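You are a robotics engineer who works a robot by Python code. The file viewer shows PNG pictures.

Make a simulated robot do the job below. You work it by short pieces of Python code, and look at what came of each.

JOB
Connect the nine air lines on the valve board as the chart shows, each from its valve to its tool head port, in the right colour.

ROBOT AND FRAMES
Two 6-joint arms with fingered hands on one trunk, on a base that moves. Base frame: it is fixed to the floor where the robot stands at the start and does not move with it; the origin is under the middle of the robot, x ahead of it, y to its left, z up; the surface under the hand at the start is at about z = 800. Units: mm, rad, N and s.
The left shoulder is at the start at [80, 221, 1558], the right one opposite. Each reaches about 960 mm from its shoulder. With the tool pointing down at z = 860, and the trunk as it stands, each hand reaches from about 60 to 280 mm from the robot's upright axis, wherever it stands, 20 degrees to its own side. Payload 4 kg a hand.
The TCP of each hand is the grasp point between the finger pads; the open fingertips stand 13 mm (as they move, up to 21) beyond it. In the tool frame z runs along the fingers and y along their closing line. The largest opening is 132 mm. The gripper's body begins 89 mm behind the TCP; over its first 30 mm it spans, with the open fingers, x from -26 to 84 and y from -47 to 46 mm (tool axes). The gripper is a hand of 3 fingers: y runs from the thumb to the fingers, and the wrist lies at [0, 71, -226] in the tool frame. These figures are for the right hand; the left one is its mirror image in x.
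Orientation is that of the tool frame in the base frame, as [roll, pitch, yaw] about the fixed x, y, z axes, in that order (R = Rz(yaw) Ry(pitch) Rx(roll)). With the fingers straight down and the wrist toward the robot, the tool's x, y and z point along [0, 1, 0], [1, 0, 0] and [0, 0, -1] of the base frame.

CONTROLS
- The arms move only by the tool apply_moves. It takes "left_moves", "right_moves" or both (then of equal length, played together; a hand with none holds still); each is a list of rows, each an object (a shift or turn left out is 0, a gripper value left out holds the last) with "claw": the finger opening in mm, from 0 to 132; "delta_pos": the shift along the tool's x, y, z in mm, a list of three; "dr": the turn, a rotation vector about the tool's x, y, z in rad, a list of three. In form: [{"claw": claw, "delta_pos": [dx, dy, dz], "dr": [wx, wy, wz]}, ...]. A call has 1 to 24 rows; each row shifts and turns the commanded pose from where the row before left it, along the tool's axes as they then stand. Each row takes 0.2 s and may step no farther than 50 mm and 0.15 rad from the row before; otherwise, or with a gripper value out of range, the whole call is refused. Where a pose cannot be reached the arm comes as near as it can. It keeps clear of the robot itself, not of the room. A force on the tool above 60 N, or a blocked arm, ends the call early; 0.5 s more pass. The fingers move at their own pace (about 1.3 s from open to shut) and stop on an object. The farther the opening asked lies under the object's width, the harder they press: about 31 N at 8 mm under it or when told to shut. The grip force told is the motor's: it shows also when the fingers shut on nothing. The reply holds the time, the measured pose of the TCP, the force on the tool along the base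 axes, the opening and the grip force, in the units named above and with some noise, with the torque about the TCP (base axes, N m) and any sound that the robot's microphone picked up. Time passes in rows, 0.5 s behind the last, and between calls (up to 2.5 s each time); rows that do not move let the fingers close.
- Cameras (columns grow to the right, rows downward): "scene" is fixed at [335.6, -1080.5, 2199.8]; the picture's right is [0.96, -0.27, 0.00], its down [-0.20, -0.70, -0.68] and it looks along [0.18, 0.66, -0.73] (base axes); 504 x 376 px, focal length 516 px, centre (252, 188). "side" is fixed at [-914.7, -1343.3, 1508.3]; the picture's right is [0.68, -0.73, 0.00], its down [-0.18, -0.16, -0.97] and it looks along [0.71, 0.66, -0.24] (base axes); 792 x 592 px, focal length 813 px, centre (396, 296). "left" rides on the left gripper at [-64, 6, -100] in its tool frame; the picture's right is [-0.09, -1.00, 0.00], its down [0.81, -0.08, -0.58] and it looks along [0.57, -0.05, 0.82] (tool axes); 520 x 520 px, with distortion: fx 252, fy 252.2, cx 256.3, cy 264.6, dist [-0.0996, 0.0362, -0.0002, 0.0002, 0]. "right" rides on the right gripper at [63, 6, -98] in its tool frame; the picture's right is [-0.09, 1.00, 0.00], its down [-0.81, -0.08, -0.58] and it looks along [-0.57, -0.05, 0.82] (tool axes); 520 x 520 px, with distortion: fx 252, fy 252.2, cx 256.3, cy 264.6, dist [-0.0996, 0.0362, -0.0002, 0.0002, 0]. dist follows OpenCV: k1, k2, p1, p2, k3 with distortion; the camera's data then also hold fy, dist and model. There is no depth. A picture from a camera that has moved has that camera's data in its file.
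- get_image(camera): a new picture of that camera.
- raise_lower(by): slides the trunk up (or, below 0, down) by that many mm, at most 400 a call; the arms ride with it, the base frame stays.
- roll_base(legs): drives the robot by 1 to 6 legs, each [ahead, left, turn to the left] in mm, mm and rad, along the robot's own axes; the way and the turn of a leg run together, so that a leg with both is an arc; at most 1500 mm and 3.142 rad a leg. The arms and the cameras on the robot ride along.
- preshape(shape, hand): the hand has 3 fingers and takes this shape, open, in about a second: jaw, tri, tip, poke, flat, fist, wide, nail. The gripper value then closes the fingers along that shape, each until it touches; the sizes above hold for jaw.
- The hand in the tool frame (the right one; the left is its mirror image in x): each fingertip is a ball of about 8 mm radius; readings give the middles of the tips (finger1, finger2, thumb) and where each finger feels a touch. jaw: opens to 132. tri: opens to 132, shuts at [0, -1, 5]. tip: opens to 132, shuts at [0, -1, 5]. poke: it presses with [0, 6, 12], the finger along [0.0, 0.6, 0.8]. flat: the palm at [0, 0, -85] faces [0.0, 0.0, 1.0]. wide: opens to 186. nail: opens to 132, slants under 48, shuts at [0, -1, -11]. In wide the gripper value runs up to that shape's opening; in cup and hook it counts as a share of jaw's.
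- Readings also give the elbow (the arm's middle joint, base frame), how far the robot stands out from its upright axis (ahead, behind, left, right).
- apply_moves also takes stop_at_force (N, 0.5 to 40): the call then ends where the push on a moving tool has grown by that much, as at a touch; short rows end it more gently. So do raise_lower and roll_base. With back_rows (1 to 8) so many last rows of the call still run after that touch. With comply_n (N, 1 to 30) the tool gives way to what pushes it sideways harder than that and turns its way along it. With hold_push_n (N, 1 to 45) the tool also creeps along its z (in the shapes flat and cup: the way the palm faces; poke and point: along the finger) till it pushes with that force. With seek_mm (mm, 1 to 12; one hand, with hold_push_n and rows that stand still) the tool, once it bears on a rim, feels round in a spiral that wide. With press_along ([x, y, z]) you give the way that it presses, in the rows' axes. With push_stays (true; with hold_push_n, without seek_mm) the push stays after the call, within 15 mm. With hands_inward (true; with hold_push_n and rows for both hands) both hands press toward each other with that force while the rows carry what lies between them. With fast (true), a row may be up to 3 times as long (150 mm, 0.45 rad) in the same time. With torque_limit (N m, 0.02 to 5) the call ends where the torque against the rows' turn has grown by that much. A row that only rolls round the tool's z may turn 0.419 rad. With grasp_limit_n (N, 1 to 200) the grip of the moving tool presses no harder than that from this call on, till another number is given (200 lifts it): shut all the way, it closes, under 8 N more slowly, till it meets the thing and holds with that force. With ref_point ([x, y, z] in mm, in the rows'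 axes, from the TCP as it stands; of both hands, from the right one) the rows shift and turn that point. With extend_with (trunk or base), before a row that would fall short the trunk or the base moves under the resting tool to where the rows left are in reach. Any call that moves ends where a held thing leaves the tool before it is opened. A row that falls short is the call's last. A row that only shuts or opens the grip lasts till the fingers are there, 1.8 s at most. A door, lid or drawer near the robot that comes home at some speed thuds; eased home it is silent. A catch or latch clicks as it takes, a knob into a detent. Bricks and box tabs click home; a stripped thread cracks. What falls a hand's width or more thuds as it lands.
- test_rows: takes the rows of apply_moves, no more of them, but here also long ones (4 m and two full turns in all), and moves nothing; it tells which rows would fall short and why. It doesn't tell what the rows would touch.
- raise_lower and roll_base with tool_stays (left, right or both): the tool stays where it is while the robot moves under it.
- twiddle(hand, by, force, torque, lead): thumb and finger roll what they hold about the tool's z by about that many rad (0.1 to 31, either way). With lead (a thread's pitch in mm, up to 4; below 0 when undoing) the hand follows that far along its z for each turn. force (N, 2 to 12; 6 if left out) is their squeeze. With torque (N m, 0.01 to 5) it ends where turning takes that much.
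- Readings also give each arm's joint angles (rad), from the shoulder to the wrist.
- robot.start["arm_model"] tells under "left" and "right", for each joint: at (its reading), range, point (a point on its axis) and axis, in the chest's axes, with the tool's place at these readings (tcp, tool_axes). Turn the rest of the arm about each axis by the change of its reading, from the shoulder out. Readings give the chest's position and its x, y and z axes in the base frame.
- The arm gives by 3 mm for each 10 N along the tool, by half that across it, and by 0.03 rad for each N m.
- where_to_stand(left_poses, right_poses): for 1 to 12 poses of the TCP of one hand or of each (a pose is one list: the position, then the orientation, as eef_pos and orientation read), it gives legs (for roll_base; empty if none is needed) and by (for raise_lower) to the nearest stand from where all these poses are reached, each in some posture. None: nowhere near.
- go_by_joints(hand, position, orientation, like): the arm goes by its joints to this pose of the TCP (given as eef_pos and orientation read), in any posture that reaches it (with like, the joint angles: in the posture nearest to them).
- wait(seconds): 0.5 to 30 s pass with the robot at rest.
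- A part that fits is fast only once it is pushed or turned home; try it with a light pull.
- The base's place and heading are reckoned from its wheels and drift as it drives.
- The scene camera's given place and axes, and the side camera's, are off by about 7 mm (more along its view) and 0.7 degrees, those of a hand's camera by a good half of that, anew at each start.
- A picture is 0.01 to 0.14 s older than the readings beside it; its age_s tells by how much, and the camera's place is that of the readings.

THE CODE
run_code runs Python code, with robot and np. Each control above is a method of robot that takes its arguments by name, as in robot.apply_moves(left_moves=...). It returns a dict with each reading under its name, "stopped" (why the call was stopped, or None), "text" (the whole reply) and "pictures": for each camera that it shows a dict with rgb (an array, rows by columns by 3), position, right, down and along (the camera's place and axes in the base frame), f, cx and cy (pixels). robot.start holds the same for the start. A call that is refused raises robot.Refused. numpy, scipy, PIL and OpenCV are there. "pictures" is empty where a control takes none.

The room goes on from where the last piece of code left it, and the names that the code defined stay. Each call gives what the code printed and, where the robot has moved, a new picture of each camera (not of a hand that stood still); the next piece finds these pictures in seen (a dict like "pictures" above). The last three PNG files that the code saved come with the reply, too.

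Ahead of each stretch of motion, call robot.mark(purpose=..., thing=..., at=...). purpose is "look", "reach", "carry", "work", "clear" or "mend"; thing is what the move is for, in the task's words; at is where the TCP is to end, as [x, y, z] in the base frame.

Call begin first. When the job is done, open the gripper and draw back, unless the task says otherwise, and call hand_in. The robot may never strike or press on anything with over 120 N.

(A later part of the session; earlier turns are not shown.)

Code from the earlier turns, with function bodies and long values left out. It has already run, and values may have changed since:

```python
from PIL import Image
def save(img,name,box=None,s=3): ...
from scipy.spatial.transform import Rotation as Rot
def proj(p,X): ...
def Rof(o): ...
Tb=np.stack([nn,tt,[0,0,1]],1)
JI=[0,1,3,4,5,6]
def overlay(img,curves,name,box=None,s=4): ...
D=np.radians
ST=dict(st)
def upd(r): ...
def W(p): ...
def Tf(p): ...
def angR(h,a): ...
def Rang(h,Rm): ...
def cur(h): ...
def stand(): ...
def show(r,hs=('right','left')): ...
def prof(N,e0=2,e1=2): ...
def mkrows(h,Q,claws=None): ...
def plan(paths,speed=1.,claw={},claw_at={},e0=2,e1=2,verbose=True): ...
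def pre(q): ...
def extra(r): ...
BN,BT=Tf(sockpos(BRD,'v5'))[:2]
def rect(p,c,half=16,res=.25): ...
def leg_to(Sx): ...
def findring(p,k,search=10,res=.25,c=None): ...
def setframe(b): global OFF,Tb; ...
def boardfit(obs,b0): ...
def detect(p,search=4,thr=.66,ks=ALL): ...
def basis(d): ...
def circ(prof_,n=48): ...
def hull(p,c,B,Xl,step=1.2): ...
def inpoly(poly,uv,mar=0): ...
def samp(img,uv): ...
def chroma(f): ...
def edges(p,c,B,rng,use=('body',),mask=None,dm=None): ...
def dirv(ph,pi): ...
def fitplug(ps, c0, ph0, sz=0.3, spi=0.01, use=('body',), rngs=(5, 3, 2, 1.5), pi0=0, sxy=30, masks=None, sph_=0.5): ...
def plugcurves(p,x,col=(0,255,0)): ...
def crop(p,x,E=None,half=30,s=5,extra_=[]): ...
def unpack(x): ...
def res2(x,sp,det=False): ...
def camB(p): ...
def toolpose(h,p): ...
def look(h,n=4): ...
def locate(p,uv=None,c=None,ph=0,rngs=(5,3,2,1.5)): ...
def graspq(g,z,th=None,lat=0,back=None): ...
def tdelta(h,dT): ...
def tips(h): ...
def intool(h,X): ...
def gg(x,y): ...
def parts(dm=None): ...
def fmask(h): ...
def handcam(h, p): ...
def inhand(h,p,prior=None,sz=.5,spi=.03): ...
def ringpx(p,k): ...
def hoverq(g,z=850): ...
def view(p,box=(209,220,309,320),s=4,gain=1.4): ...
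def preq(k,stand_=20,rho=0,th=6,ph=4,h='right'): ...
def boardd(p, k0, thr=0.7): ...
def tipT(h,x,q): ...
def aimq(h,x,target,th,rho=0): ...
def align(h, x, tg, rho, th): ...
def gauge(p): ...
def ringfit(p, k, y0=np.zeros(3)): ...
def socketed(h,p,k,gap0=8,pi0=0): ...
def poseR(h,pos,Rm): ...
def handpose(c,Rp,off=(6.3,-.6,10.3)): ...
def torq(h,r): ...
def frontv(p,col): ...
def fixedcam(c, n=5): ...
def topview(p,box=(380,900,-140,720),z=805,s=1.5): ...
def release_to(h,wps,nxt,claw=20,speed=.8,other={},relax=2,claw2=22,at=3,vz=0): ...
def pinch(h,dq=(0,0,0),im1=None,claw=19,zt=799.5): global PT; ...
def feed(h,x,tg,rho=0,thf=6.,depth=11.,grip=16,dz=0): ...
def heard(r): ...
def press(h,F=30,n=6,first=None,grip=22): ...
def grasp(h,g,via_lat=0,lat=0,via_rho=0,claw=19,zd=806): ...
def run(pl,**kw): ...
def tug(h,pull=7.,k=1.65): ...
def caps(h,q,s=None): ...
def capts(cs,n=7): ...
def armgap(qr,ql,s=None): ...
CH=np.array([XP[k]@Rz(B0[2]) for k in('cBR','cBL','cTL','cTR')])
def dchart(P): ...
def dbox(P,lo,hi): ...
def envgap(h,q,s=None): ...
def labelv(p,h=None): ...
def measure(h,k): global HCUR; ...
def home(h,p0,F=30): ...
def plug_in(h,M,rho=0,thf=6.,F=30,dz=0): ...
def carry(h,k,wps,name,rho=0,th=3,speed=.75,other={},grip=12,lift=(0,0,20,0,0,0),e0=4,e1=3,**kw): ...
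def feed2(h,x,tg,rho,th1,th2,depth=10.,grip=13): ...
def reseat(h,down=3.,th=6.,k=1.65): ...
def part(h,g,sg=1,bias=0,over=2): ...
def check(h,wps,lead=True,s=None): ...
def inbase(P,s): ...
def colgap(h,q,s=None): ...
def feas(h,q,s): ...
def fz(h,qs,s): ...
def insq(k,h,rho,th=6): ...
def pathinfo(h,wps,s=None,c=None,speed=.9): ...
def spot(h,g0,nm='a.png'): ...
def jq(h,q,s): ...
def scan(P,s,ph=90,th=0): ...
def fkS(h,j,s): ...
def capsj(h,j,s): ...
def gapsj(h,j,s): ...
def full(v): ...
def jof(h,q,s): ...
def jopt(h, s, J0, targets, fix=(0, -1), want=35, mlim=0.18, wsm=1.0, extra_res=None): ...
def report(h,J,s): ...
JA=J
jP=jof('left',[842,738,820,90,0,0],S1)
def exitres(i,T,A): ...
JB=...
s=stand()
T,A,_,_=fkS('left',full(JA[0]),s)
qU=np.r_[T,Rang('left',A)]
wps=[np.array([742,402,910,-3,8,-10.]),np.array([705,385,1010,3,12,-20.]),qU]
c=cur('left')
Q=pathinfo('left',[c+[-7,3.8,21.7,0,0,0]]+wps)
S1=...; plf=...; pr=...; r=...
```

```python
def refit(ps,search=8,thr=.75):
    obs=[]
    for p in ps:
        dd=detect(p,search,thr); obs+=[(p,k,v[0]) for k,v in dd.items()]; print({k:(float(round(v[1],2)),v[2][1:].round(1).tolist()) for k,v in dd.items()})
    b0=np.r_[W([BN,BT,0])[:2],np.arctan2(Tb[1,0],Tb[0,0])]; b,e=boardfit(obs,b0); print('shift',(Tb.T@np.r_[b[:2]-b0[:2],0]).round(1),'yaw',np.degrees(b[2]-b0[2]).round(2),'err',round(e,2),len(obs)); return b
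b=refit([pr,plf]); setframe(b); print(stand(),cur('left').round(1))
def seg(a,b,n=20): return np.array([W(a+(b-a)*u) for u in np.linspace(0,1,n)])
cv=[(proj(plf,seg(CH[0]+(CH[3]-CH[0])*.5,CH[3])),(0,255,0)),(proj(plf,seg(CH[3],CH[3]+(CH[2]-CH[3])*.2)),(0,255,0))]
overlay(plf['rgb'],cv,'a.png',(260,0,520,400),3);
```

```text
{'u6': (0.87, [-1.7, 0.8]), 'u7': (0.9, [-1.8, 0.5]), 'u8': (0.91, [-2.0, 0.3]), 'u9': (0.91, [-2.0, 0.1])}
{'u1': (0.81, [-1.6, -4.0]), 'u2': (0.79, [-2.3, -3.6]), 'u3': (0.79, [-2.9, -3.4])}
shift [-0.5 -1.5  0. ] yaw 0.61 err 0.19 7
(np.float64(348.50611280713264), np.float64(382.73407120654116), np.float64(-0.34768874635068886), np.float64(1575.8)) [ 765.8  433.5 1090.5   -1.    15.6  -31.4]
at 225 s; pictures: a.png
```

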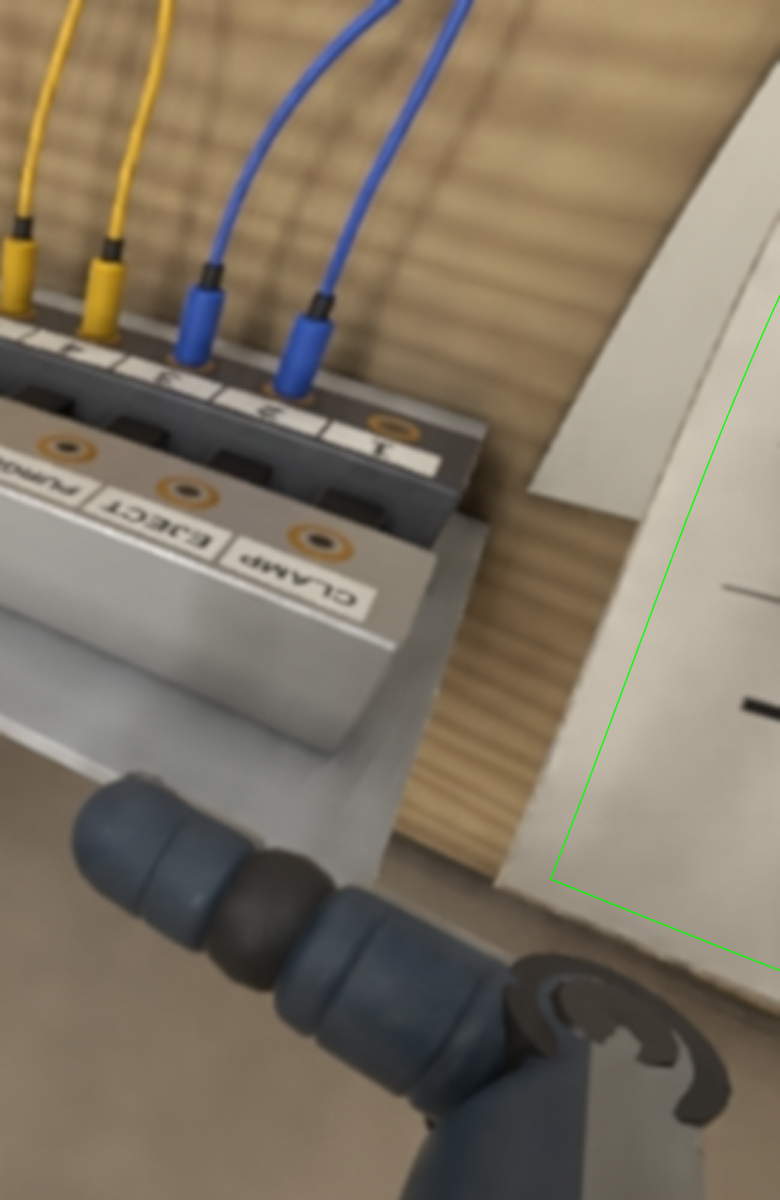

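```python
from scipy.interpolate import CubicSpline
CHOBS=[(plf,(260+495/3,884/3))]
CH[3]+=[2,-7,0]; CH[0]+=[0,-4,0]
def jplan(h,J,s=None,speed=1.,e0=2,e1=3,u1=1.,claw=None,claw_at=0,endq=None):
    s=s or stand(); J=np.array(J,float).copy(); J[0]=np.array(ST[h+'_joint angles'])[JI]
    f=CubicSpline(np.linspace(0,1,len(J)),J,bc_type='natural'); u=np.linspace(0,u1,200); FK=[fkS(h,full(v),s)[:2] for v in f(u)]
    Ts=np.array([k[0] for k in FK]); Rs=Rot.from_matrix([k[1] for k in FK]); c=cur(h)
    d0=c[:3]-Ts[0]; r0=(Rot.from_matrix(angR(h,c[3:]))*Rs[0].inv()).as_rotvec(); d1,r1=d0,r0
    if endq is not None: d1=endq[:3]-Ts[-1]; r1=(Rot.from_matrix(angR(h,endq[3:]))*Rs[-1].inv()).as_rotvec()
    a=(u/u1)[:,None]; Ts=Ts+d0+(d1-d0)*a; Rs=Rot.from_rotvec(r0+(r1-r0)*a)*Rs
    dc=np.maximum(np.linalg.norm(np.diff(Ts,axis=0),axis=1)/46,(Rs[:-1].inv()*Rs[1:]).magnitude()/.14)+1e-9; cs=np.r_[0,np.cumsum(dc)]
    N=2
    while prof(N,e0,e1)[1]<cs[-1]/speed: N+=1
    idx=np.interp(prof(N,e0,e1)[0]*cs[-1],cs,np.arange(200)); from scipy.spatial.transform import Slerp
    R2=Slerp(np.arange(200),Rs)(np.clip(idx,0,199)); Q=np.array([np.r_[[np.interp(i,np.arange(200),Ts[:,k]) for k in range(3)],Rang(h,R_.as_matrix())] for i,R_ in zip(idx,R2)])
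    cl=None if claw is None else [claw if i>=claw_at else None for i in range(N)]
    F=np.array([feas(h,q,s) for q in Q],float); print('rows',N,'margin',F[:,0].min(),'env',F[:,1].astype(int).tolist(),'col',F[:,2].min(),'end',Q[-1].round())
    return {h:(Q,mkrows(h,Q,cl))}
S1=stand()
qH=np.array([838,735,860,90,0,-3.]); jH=jof('left',qH,S1); j0=np.array(ST['left_joint angles'])[JI]
JA=jopt('left',S1,np.vstack([j0,JA[1:-1],jH]),{3:([800,560,1130],[0,0,.01])},want=38); report('left',JA,S1)
pl=jplan('left',JA,speed=.85,u1=.75); print(robot.test_rows(left_moves=pl['left'][1])['text'][:200])
```

```text
[ 766  435 1092   -1   16  -32] [ 0.   -0.41  2.38 -0.23 -1.82 -1.16] m 0.19 gaps [ 25  78 224  55]
[ 803  473 1103    9   19  -31] [ 0.13 -0.37  2.37 -0.26 -1.82 -1.09] m 0.18 gaps [ 37  70 185  50]
[ 835  513 1105   19   21  -32] [ 0.24 -0.32  2.34 -0.28 -1.83 -1.02] m 0.18 gaps [ 48  73 151  55]
[ 860  553 1093   30   20  -32] [ 0.35 -0.27  2.26 -0.28 -1.83 -0.93] m 0.18 gaps [ 53  80 123  70]
[ 878  593 1060   42   17  -31] [ 0.44 -0.21  2.13 -0.28 -1.82 -0.85] m 0.18 gaps [ 52  87 102  91]
[ 885  633 1013   54   12  -29] [ 0.53 -0.15  1.95 -0.28 -1.82 -0.75] m 0.19 gaps [ 37  89  85 118]
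[882 670 958  66   8 -24] [ 0.61 -0.07  1.73 -0.27 -1.81 -0.66] m 0.19 gaps [ 41  90  77 149]
[867 704 904  78   3 -16] [ 0.68  0.03  1.46 -0.26 -1.83 -0.55] m 0.17 gaps [ 36 115  79 169]
[837 732 858  90   0  -3] [ 0.76  0.19  1.11 -0.26 -1.9  -0.42] m 0.11 gaps [ 19 143  53 181]
rows 13 margin 0.18 env [24, 27, 37, 44, 49, 52, 52, 51, 40, 37, 40, 42, 42] col 51.0 end [882. 668. 956.  66.   8. -23.]
every row is in reach
left fingertips at the last pose, as now bent (base frame): [[1039.0, 319.0, 974.0], [1054.0, 337.0, 977.0], [1020.0, 353.0, 961.0]]
at 225 s; pictures: scene, side
```

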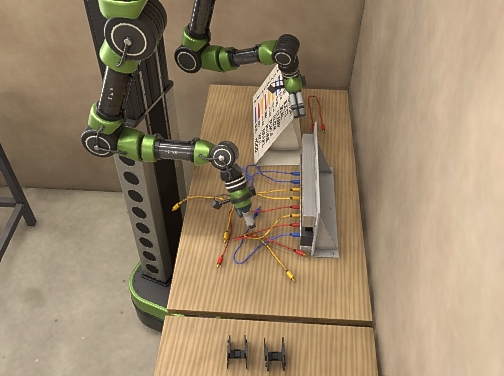

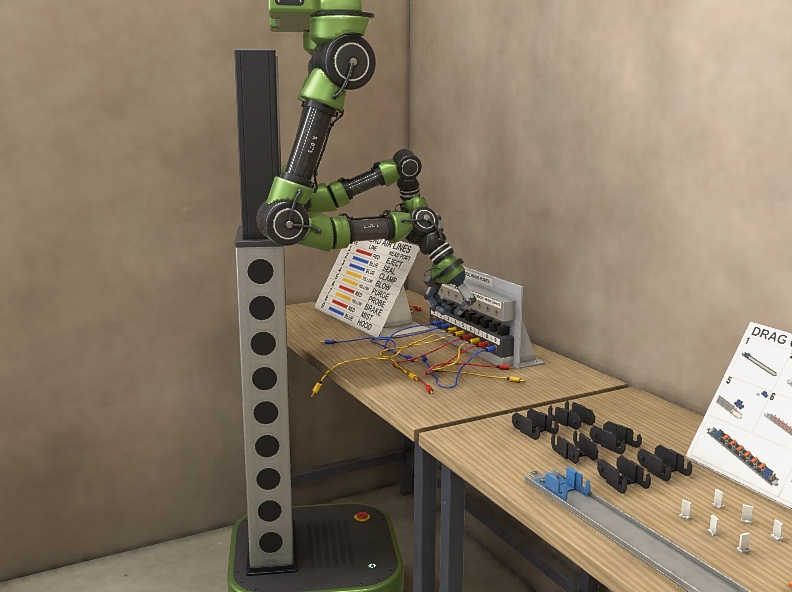

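```python
robot.mark(purpose='reach',thing='red air line behind the chart',at=W([842,735,798]).tolist())
r=run(pl); show(r,['left']); p=look('left'); save(p['rgb'],'a.png',s=2)
Image.fromarray(topview(p,(700,1020,520,1000),z=806,s=2.2)).save('b.png')
sc=fixedcam('scene'); save(sc['rgb'],'c.png',(200,20,380,200),5)
```

```text
t 228.0 stopped: None
  left [880.5 667.8 956.7  65.6   7.7 -23.4] F [ 0.538 -0.026  0.2  ] w 22.3 gf 0.1 [[-11.8, 19.4, -10.6], [12.1, 19.3, -11.0], [0.2, -19.8, -11.2]] q [0.607, -0.065, 0.0, 1.719, -0.272, -1.812, -0.656]
at 228 s; pictures: scene, left, side, a.png, b.png, c.png
```

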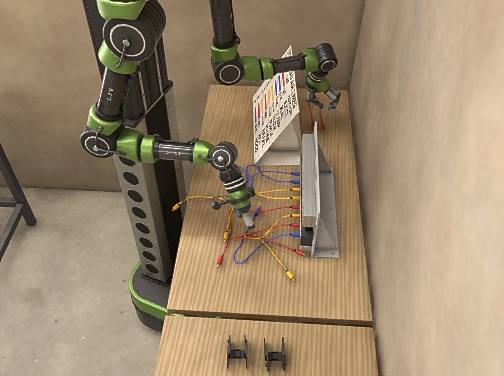

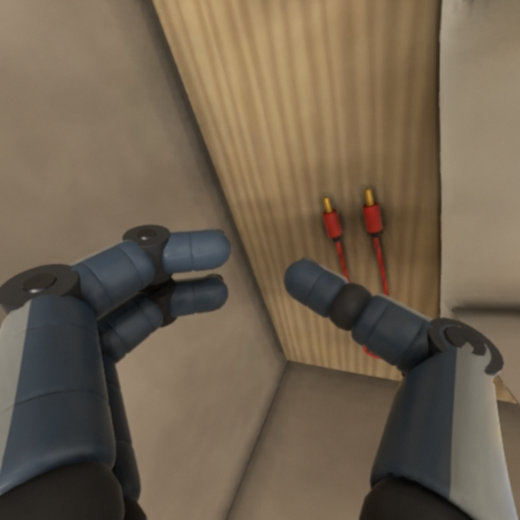

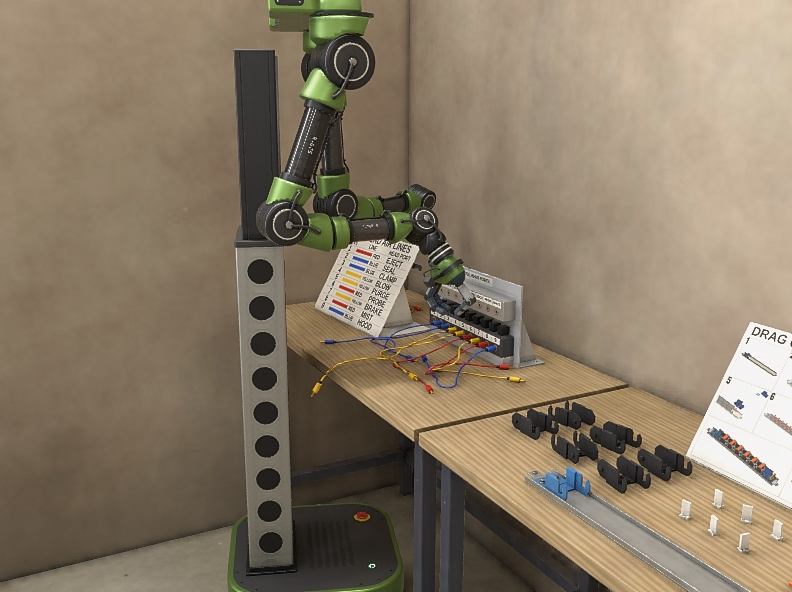

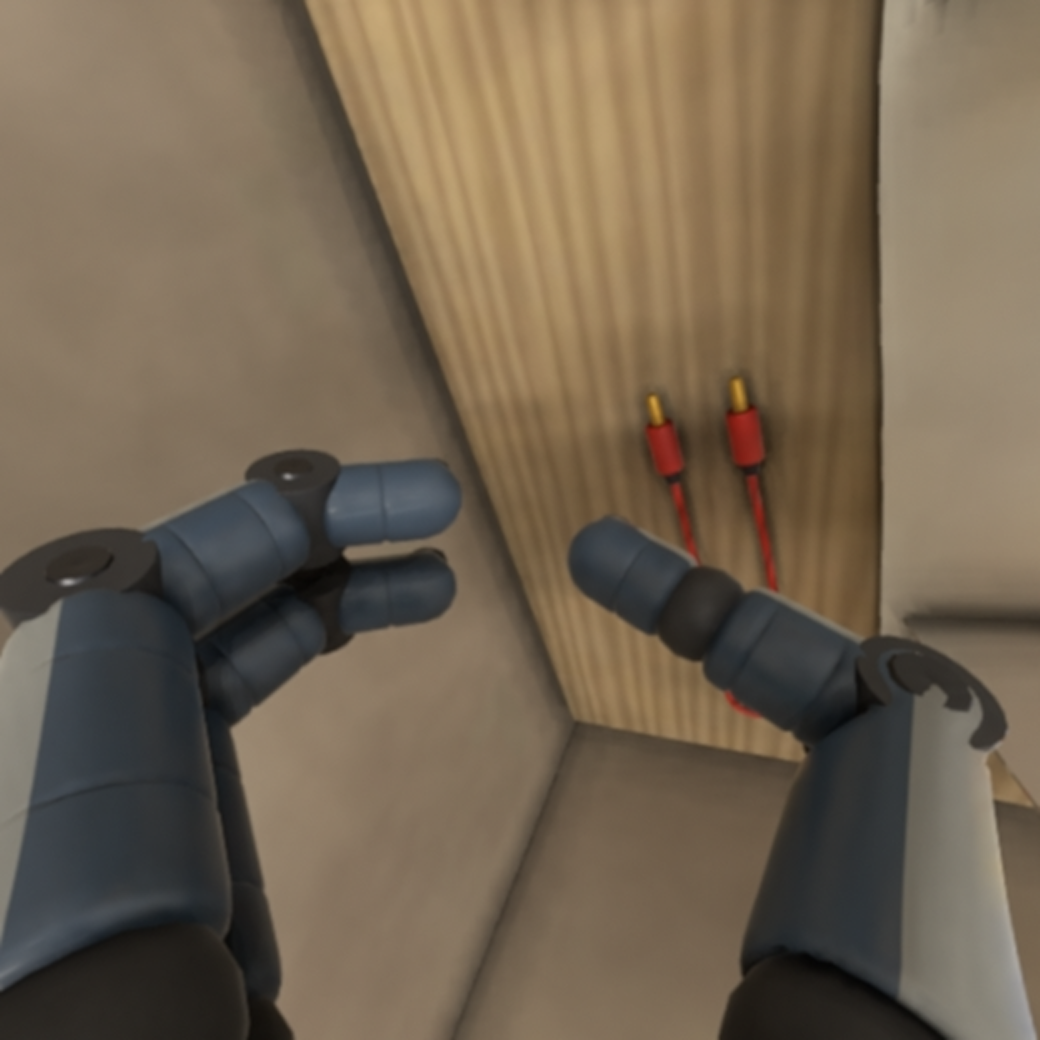

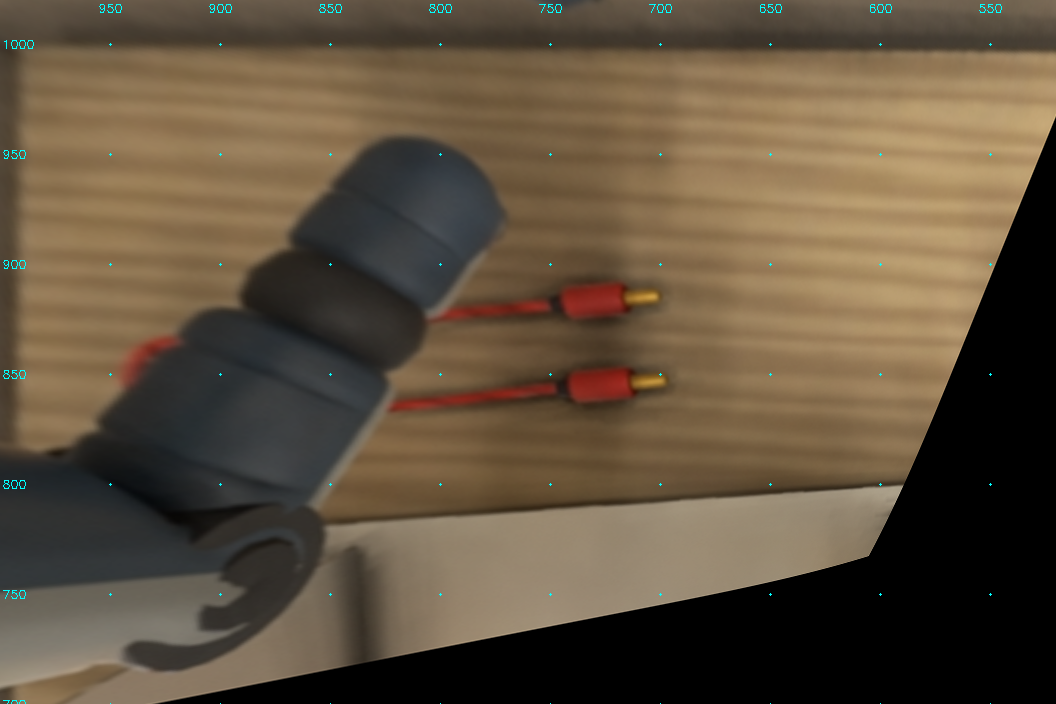

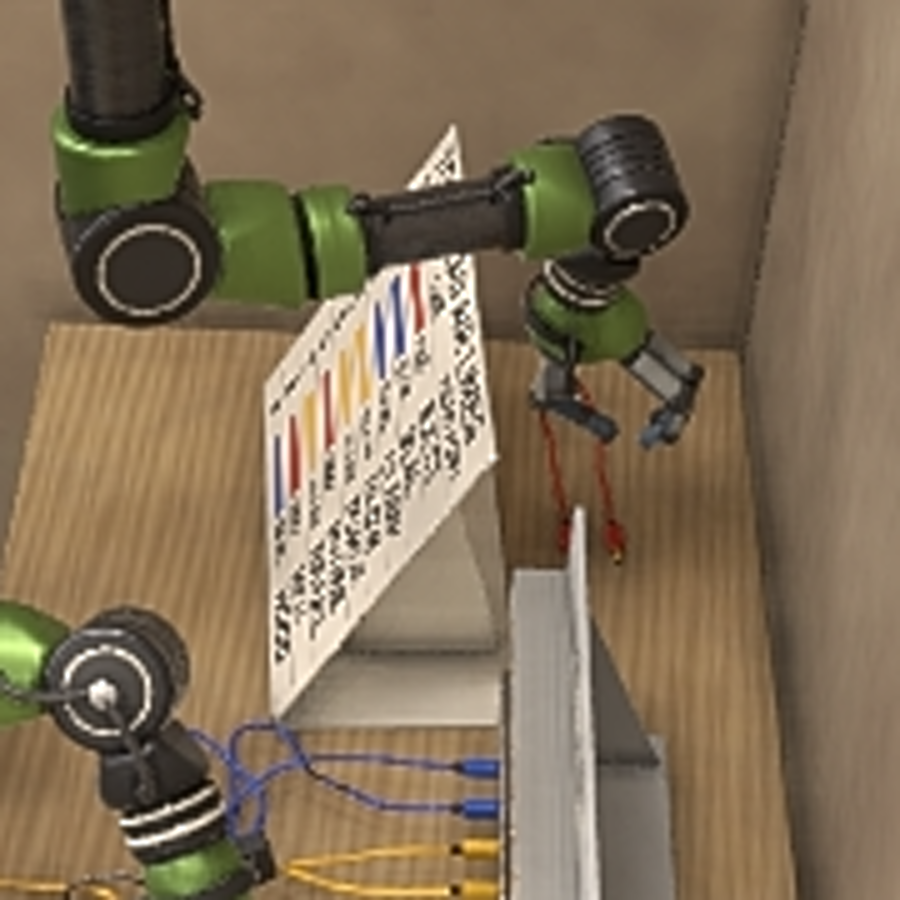

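```python
ga,xa,er,ne=locate(p,c=(845,726),ph=-85); gb=locate(p,c=(883,729),ph=-87)[0]; print(ga.round(1),er,ne,gb.round(1))
gr=ga+[0,0,0,180]; S1=stand(); print(S1)
def GR(g,z,lat=0,rho=0,th=0): q=graspq(g,z,th=th,lat=lat,back=-6.5); q[5]=rho; return q
for q in (GR(gr,850,12,0),GR(gr,845,18,3),GR(gr,835,19,5),GR(gr,820,19,7),GR(gr,818,8,4),GR(gr,817,-2,0),GR(gr,806,1,0),GR(gr,797,1,0),GR(gr,794,1,0)): print(q.round(),feas('left',q,S1),envgap('left',q,S1)[1:],jq('left',q,S1))
```

```text
[845.5 724.9 807.  -85.9] 0.11016513845785005 51 [883.4 727.9 807.  -84.8]
(np.float64(345.2531694351906), np.float64(378.97131165815927), np.float64(-0.34768874635068886), np.float64(1575.5))
[833. 730. 850.  94.   0.   0.] (np.float64(0.1), 15, 183) ('fore', 'chart') [ 0.76  0.25  0.    0.99 -0.23 -1.9  -0.34]
[827. 730. 845.  94.   0.   3.] (np.float64(0.1), 16, 185) ('fore', 'chart') [ 0.75  0.28  0.    0.92 -0.24 -1.91 -0.33]
[826. 730. 835.  94.   0.   5.] (np.float64(0.13), 18, 186) ('fore', 'chart') [ 0.75  0.33  0.    0.79 -0.24 -1.88 -0.31]
[826. 730. 820.  94.   0.   7.] (np.float64(0.22), 27, 188) ('fore', 'chart') [ 0.74  0.43  0.    0.57 -0.24 -1.79 -0.28]
[837. 731. 818.  94.   0.   4.] (np.float64(0.25), 26, 188) ('fore', 'chart') [ 0.74  0.41  0.    0.61 -0.23 -1.76 -0.28]
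[847. 731. 817.  94.   0.   0.] (np.float64(0.27), 19, 187) ('fore', 'chart') [ 0.75  0.37  0.    0.69 -0.21 -1.73 -0.29]
[844. 731. 806.  94.   0.   0.] (np.float64(0.26), 18, 188) ('fore', 'chart') [ 0.75  0.4   0.    0.61 -0.21 -1.68 -0.28]
[844. 731. 797.  94.   0.   0.] (np.float64(0.15), 22, 188) ('fore', 'chart') [ 0.75  0.44  0.    0.5  -0.21 -1.61 -0.27]
[844. 731. 794.  94.   0.   0.] (np.float64(0.1), 24, 188) ('fore', 'chart') [ 0.75  0.46  0.    0.45 -0.21 -1.59 -0.26]
at 228 s; pictures: none, as the robot has not moved
```

```python
wps=[np.array([868,702,903,80,3,-14.]),np.array([846,724,862,91,0,-2.]),GR(gr,838,19,5)]
Q=pathinfo('left',wps,speed=.6)
r=run(plan({'left':wps},speed=.6,e0=2,e1=3,claw={'left':60},verbose=False)); show(r,['left'])
p=look('left'); ga,xa,er,ne=locate(p,c=ga,ph=ga[3]); gb=locate(p,c=gb,ph=gb[3])[0]; print(cur('left').round(1),ga.round(1),er,ne,gb.round(1))
print([Tf(np.array(ST['left_eef_pos'])+Rof(ST['left_orientation'])@f_).round(1) for f_ in ST['left_fingertips']])
sc=fixedcam('scene'); save(sc['rgb'],'a.png',(220,30,380,190),5)
```

```text
margin [0.19, 0.18, 0.17, 0.15, 0.14, 0.12, 0.1, 0.09, 0.1, 0.11, 0.12]
env [41, 42, 46, 40, 34, 29, 26, 23, 20, 19, 19]
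col [156, 162, 165, 169, 172, 176, 179, 182, 184, 186, 186]
t 230.6 stopped: None
  left [825.4 728.8 839.3  94.   -0.1   4.7] F [ 0.192 -0.251 -0.1  ] w 60.3 gf 0.0 [[-12.2, 38.5, -3.1], [11.6, 37.3, -2.9], [-0.6, -39.2, -4.0]] q [0.749, 0.314, 0.0, 0.845, -0.244, -1.901, -0.323]
[826.3 728.3 839.3  93.9  -0.1   4.7] [847.1 724.4 807.  -85.9] 0.11795004858897723 94 [885.5 727.3 807.  -87. ]
[array([865.6, 718.7, 839.3]), array([862.8, 742.4, 839.2]), array([787.7, 725.1, 846.5])]
at 231 s; pictures: scene, left, side, a.png
```

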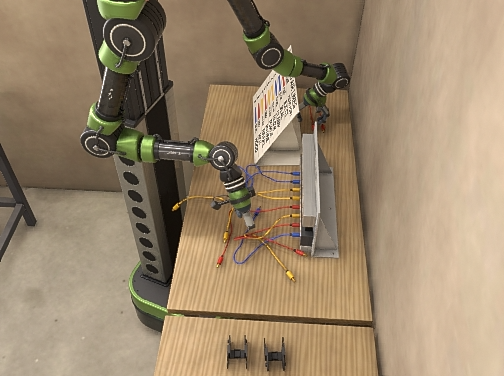

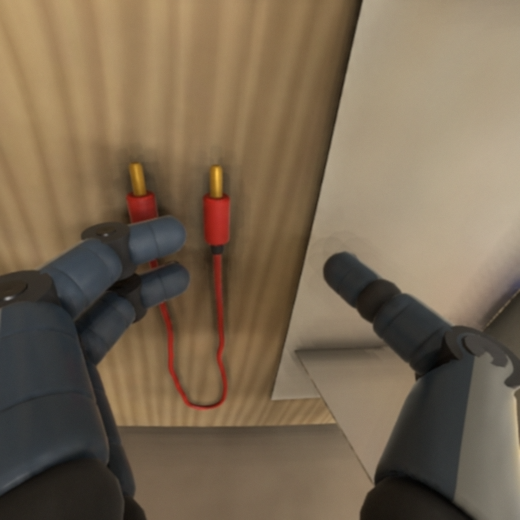

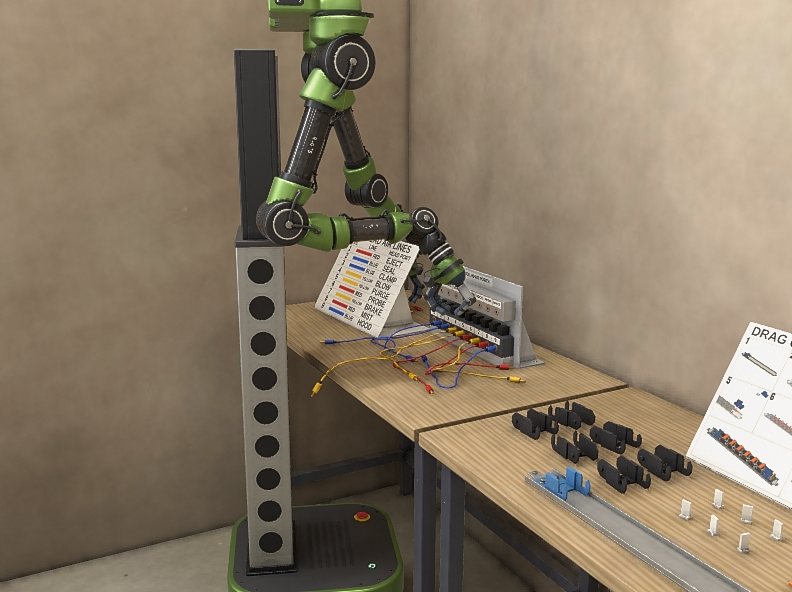

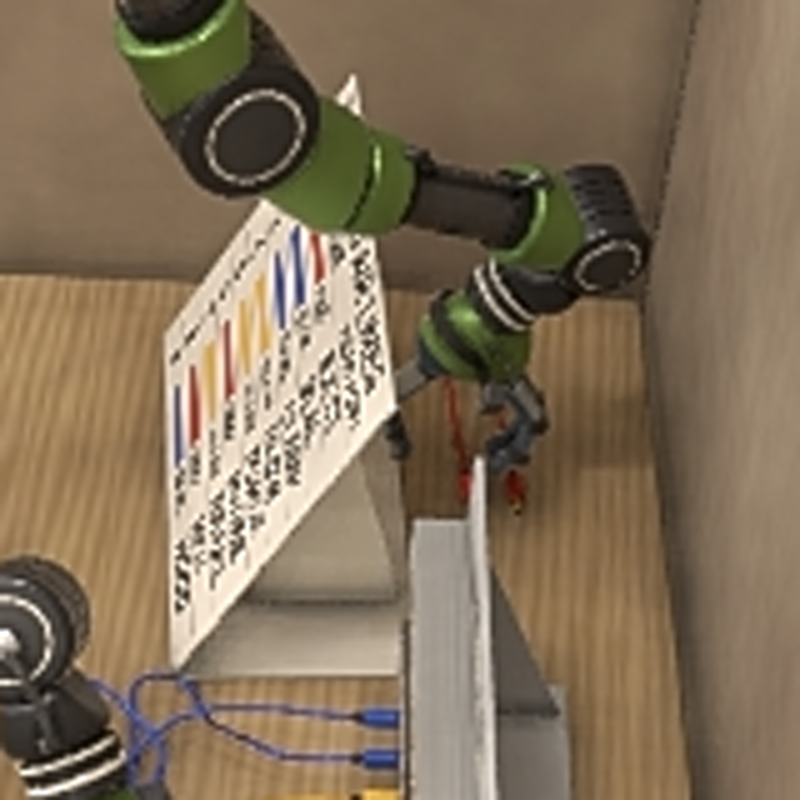

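```python
gr=ga+[0,0,0,180]
Q=[GR(gr,*a) for a in((834,21,5.5),(826,21.5,6),(819,21.5,6),(815,20.5,6),(813.5,16,5),(812.5,9,3.5),(812,2,2),(811.5,-3,1),(811.5,-3,.5),(811,-1,0),(810,1,0),(808,1,0),(806,1,0))]
print([feas('left',q,S1)[:2] for q in Q]); cl=[None]*8+[21]*5
robot.mark(purpose='reach',thing='red air line plug',at=W(GR(gr,798,1)[:3]).tolist())
r=upd(robot.apply_moves(left_moves=mkrows('left',Q,cl))); show(r,['left'])
p=look('left'); g2,x,er,ne=locate(p,c=ga,ph=ga[3]); print(cur('left').round(1),g2.round(1),er,ne)
Image.fromarray(crop(p,x,half=90,s=4,extra_=tips('left'))).save('a.png')
```

```text
[(np.float64(0.13), 19), (np.float64(0.17), 20), (np.float64(0.21), 21), (np.float64(0.22), 24), (np.float64(0.22), 24), (np.float64(0.22), 25), (np.float64(0.23), 26), (np.float64(0.23), 27), (np.float64(0.25), 25), (np.float64(0.29), 20), (np.float64(0.29), 19), (np.float64(0.27), 19), (np.float64(0.25), 19)]
t 233.7 stopped: None
  left [845.4 732.5 806.4  94.4   0.3  -0.1] F [ 1.011  0.136 -0.7  ] w 19.8 gf 0.1 [[-12.3, 19.3, -10.3], [11.3, 18.7, -9.5], [0.4, -19.4, -11.8]] q [0.75, 0.4, 0.0, 0.616, -0.211, -1.684, -0.272]
[845.7 730.8 806.1  94.5   0.3   0.1] [846.9 723.7 807.  -84.9] 0.3993657719091738 112
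at 234 s; pictures: scene, left, side, a.png
```

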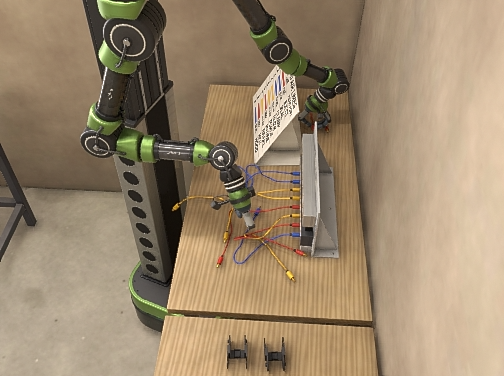

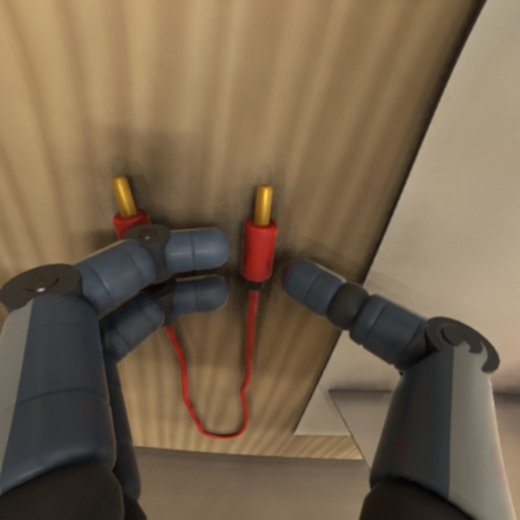

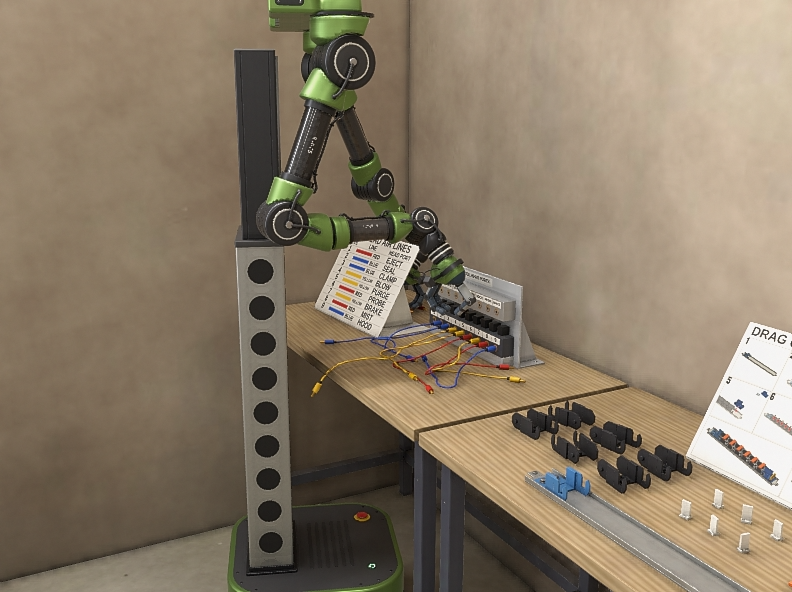

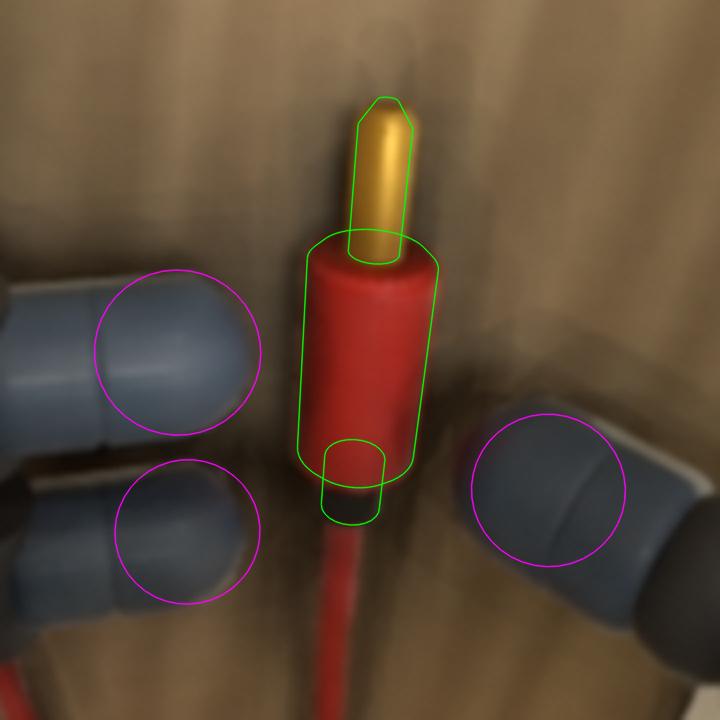

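```python
c=cur('left'); q2=GR(g2+[0,0,0,180],c[2],1); dq=q2[:3]-c[:3]; print(dq.round(1))
ok=pinch('left',dq); print(ok)
```

```text
[-0.4 -0.7  0. ]
stand z 799.6 F [-0.5, -0.2, 3.0] [None, None, [-2.5, -17.2, -1.3]]
shut [844.7 731.1 796.6  94.5   0.2   0.1] w 9.7 gf 8.3 F [0.0, -0.5, 1.1] [[-11.4, 12.0, -11.3], [11.8, 11.5, -11.3], [0.1, -12.3, -12.8]] [[-11.5, 5.9, -9.6], [9.6, 4.7, -10.5], [-1.3, -7.1, -9.6]] None
True
at 236 s; pictures: scene, left, side, a.png
```

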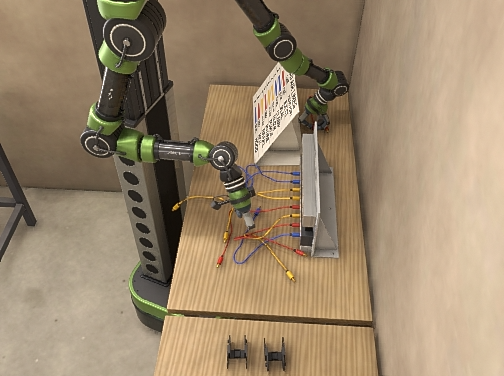

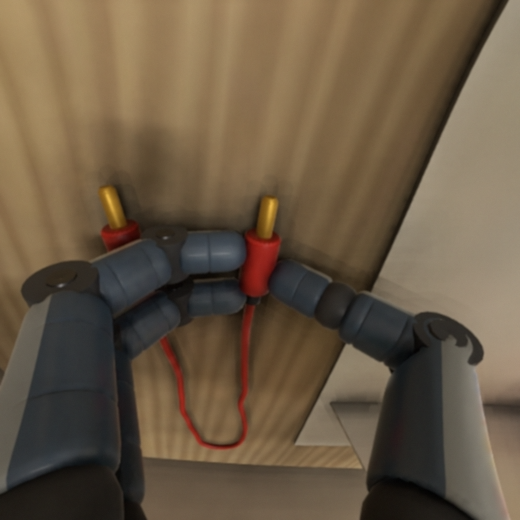

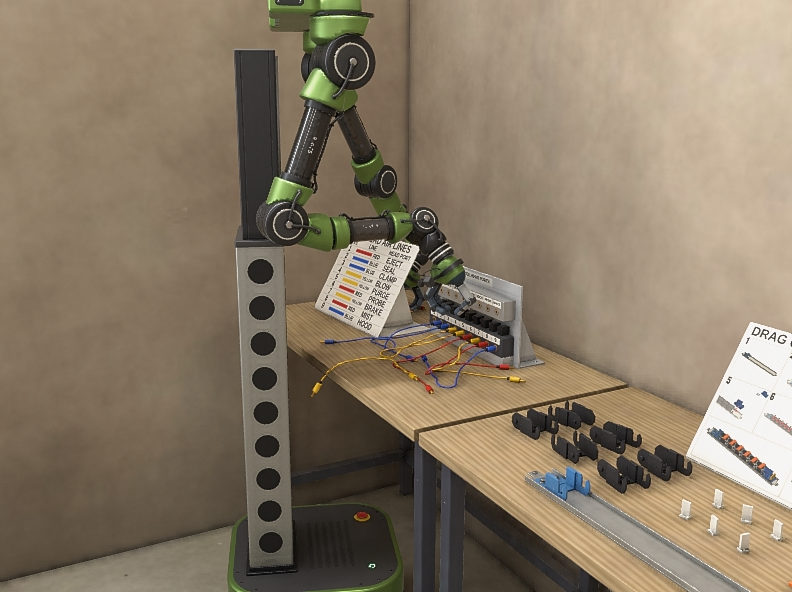

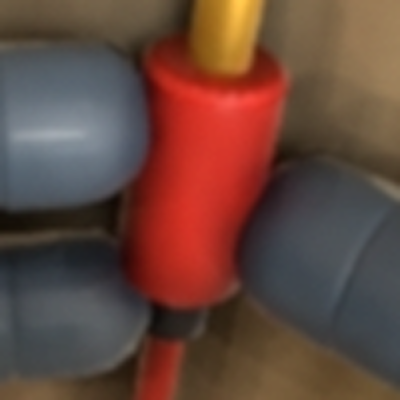

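```python
c=cur('left'); S1=stand(); j0=np.array(ST['left_joint angles'])[JI]; j1=jof('left',c+[2,0,24,0,0,0],S1)
JB2=jopt('left',S1,np.vstack([j1,JB[1:]]),{**{i:([868,742,0],[.015,.01,0]) for i in range(1,9)},9:([850,750,1548],[.03,.02,.2])},fix=(0,),mlim=.15,extra_res=exitres); report('left',JB2,S1)
# first knot interval: straight up
JJ=np.vstack([j0,j1,JB2[1:]])
pl=jplan('left',JJ,speed=.95,e0=4,e1=3); Q=pl['left'][0]; print(Q[:6].round(1))
print(robot.test_rows(left_moves=pl['left'][1][:24])['text'][:200])
```

```text
[846 728 819  94   0   0] [ 0.74  0.35  0.74 -0.21 -1.76 -0.28] m 0.25 gaps [ 18 141  33 188]
[869 740 871  92  -8 -10] [ 0.84  0.24  1.09 -0.13 -1.86 -0.52] m 0.15 gaps [ 30 166  48 183]
[879 745 927  89 -12 -24] [ 0.93  0.12  1.41 -0.03 -1.86 -0.72] m 0.15 gaps [ 49 181  75 177]
[882 746 995  86 -14 -39] [ 1.02  0.02  1.68  0.11 -1.86 -0.87] m 0.15 gaps [ 32 199  88 167]
[ 877  745 1072   85  -14  -53] [ 1.14 -0.06  1.92  0.3  -1.86 -0.97] m 0.15 gaps [ 39 228 105 150]
[ 873  744 1159   81  -11  -68] [ 1.24 -0.1   2.11  0.5  -1.86 -1.02] m 0.15 gaps [ 75 263 115 131]
[ 871  744 1251   53   16  -81] [ 1.33 -0.1   2.25  0.72 -1.84 -1.04] m 0.17 gaps [142 272 123 130]
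[ 870  745 1349  -43  111  -78] [ 1.39 -0.04  2.35  0.93 -1.79 -1.04] m 0.22 gaps [187 268 131 149]
[ 864  747 1448  -63  130  -64] [ 1.43  0.08  2.4   1.13 -1.71 -1.01] m 0.16 gaps [171 268 122 170]
[ 851  749 1548  -70  135  -50] [ 1.46  0.23  2.42  1.3  -1.6  -0.96] m 0.15 gaps [158 277 107 179]
rows 23 margin 0.15 env [18, 16, 20, 25, 33, 43, 41, 34, 28, 33, 47, 65, 91, 122, 125, 129, 132, 129, 124, 117, 112, 109, 107] col 127.0 end [ 851.  750. 1547.  -70.  135.  -50.]
[[842.1 728.6 804.1  94.6   1.1   0.9]
 [845.8 729.  820.4  94.4  -0.1  -0.1]
 [855.1 733.1 839.   93.6  -3.1  -3.3]
 [864.7 738.3 861.4  92.5  -6.6  -7.9]
 [872.4 742.8 888.1  91.   -9.7 -14.4]
 [876.7 744.8 915.   89.6 -11.6 -21.3]]
every row is in reach
left fingertips at the last pose, as now bent (base frame): [[1018.0, 427.0, 1547.0], [1032.0, 444.0, 1557.0], [1039.0, 437.0, 1532.0]]
at 236 s; pictures: scene, side
```

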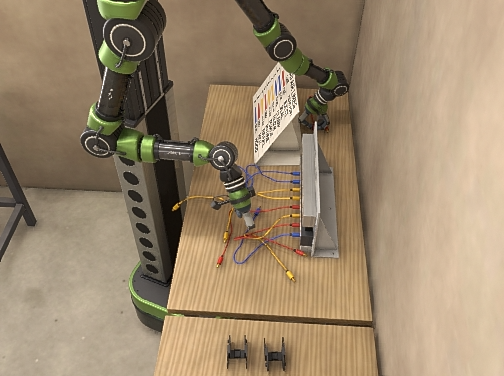

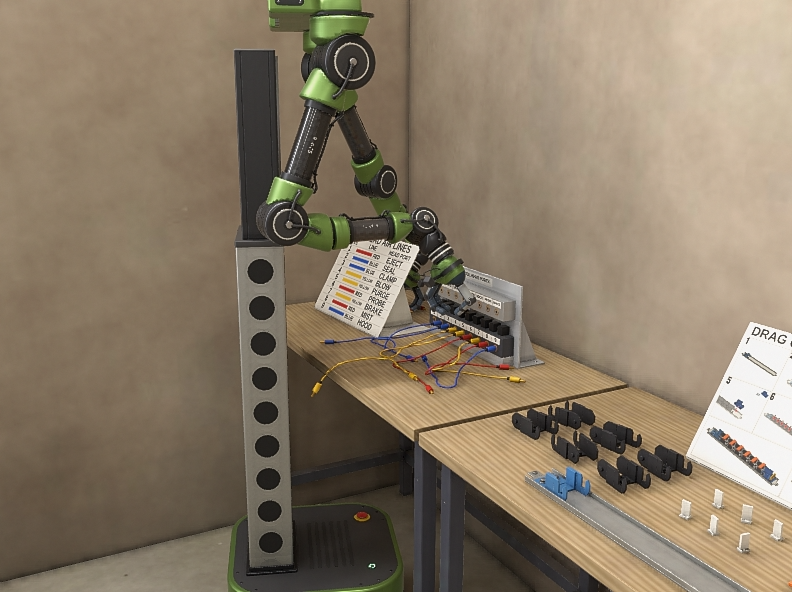

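```python
robot.mark(purpose='carry',thing='red air line out from behind the chart',at=W(Q[-1][:3]).tolist())
r=run(pl,grasp_limit_n=12); show(r,['left'])
sd=fixedcam('side'); save(sd['rgb'],'a.png',(250,0,560,400),3)
sc=fixedcam('scene'); save(sc['rgb'],'b.png',(160,0,400,220),4)
```

```text
t 241.9 stopped: None
  left [ 852.7  753.  1548.2  -70.9  135.2  -50.4] F [ 0.192 -0.251 -0.4  ] w 9.0 gf 8.4 [[-11.4, 12.0, -11.3], [11.8, 11.5, -11.3], [-0.1, -11.9, -13.8]] q [1.464, 0.23, 0.0, 2.412, 1.314, -1.602, -0.958]
   left_touch [[-11.5, 6.0, -9.9], [9.6, 5.4, -9.0], [0.5, -5.2, -11.2]]
at 247 s; pictures: scene, left, side, a.png, b.png
```

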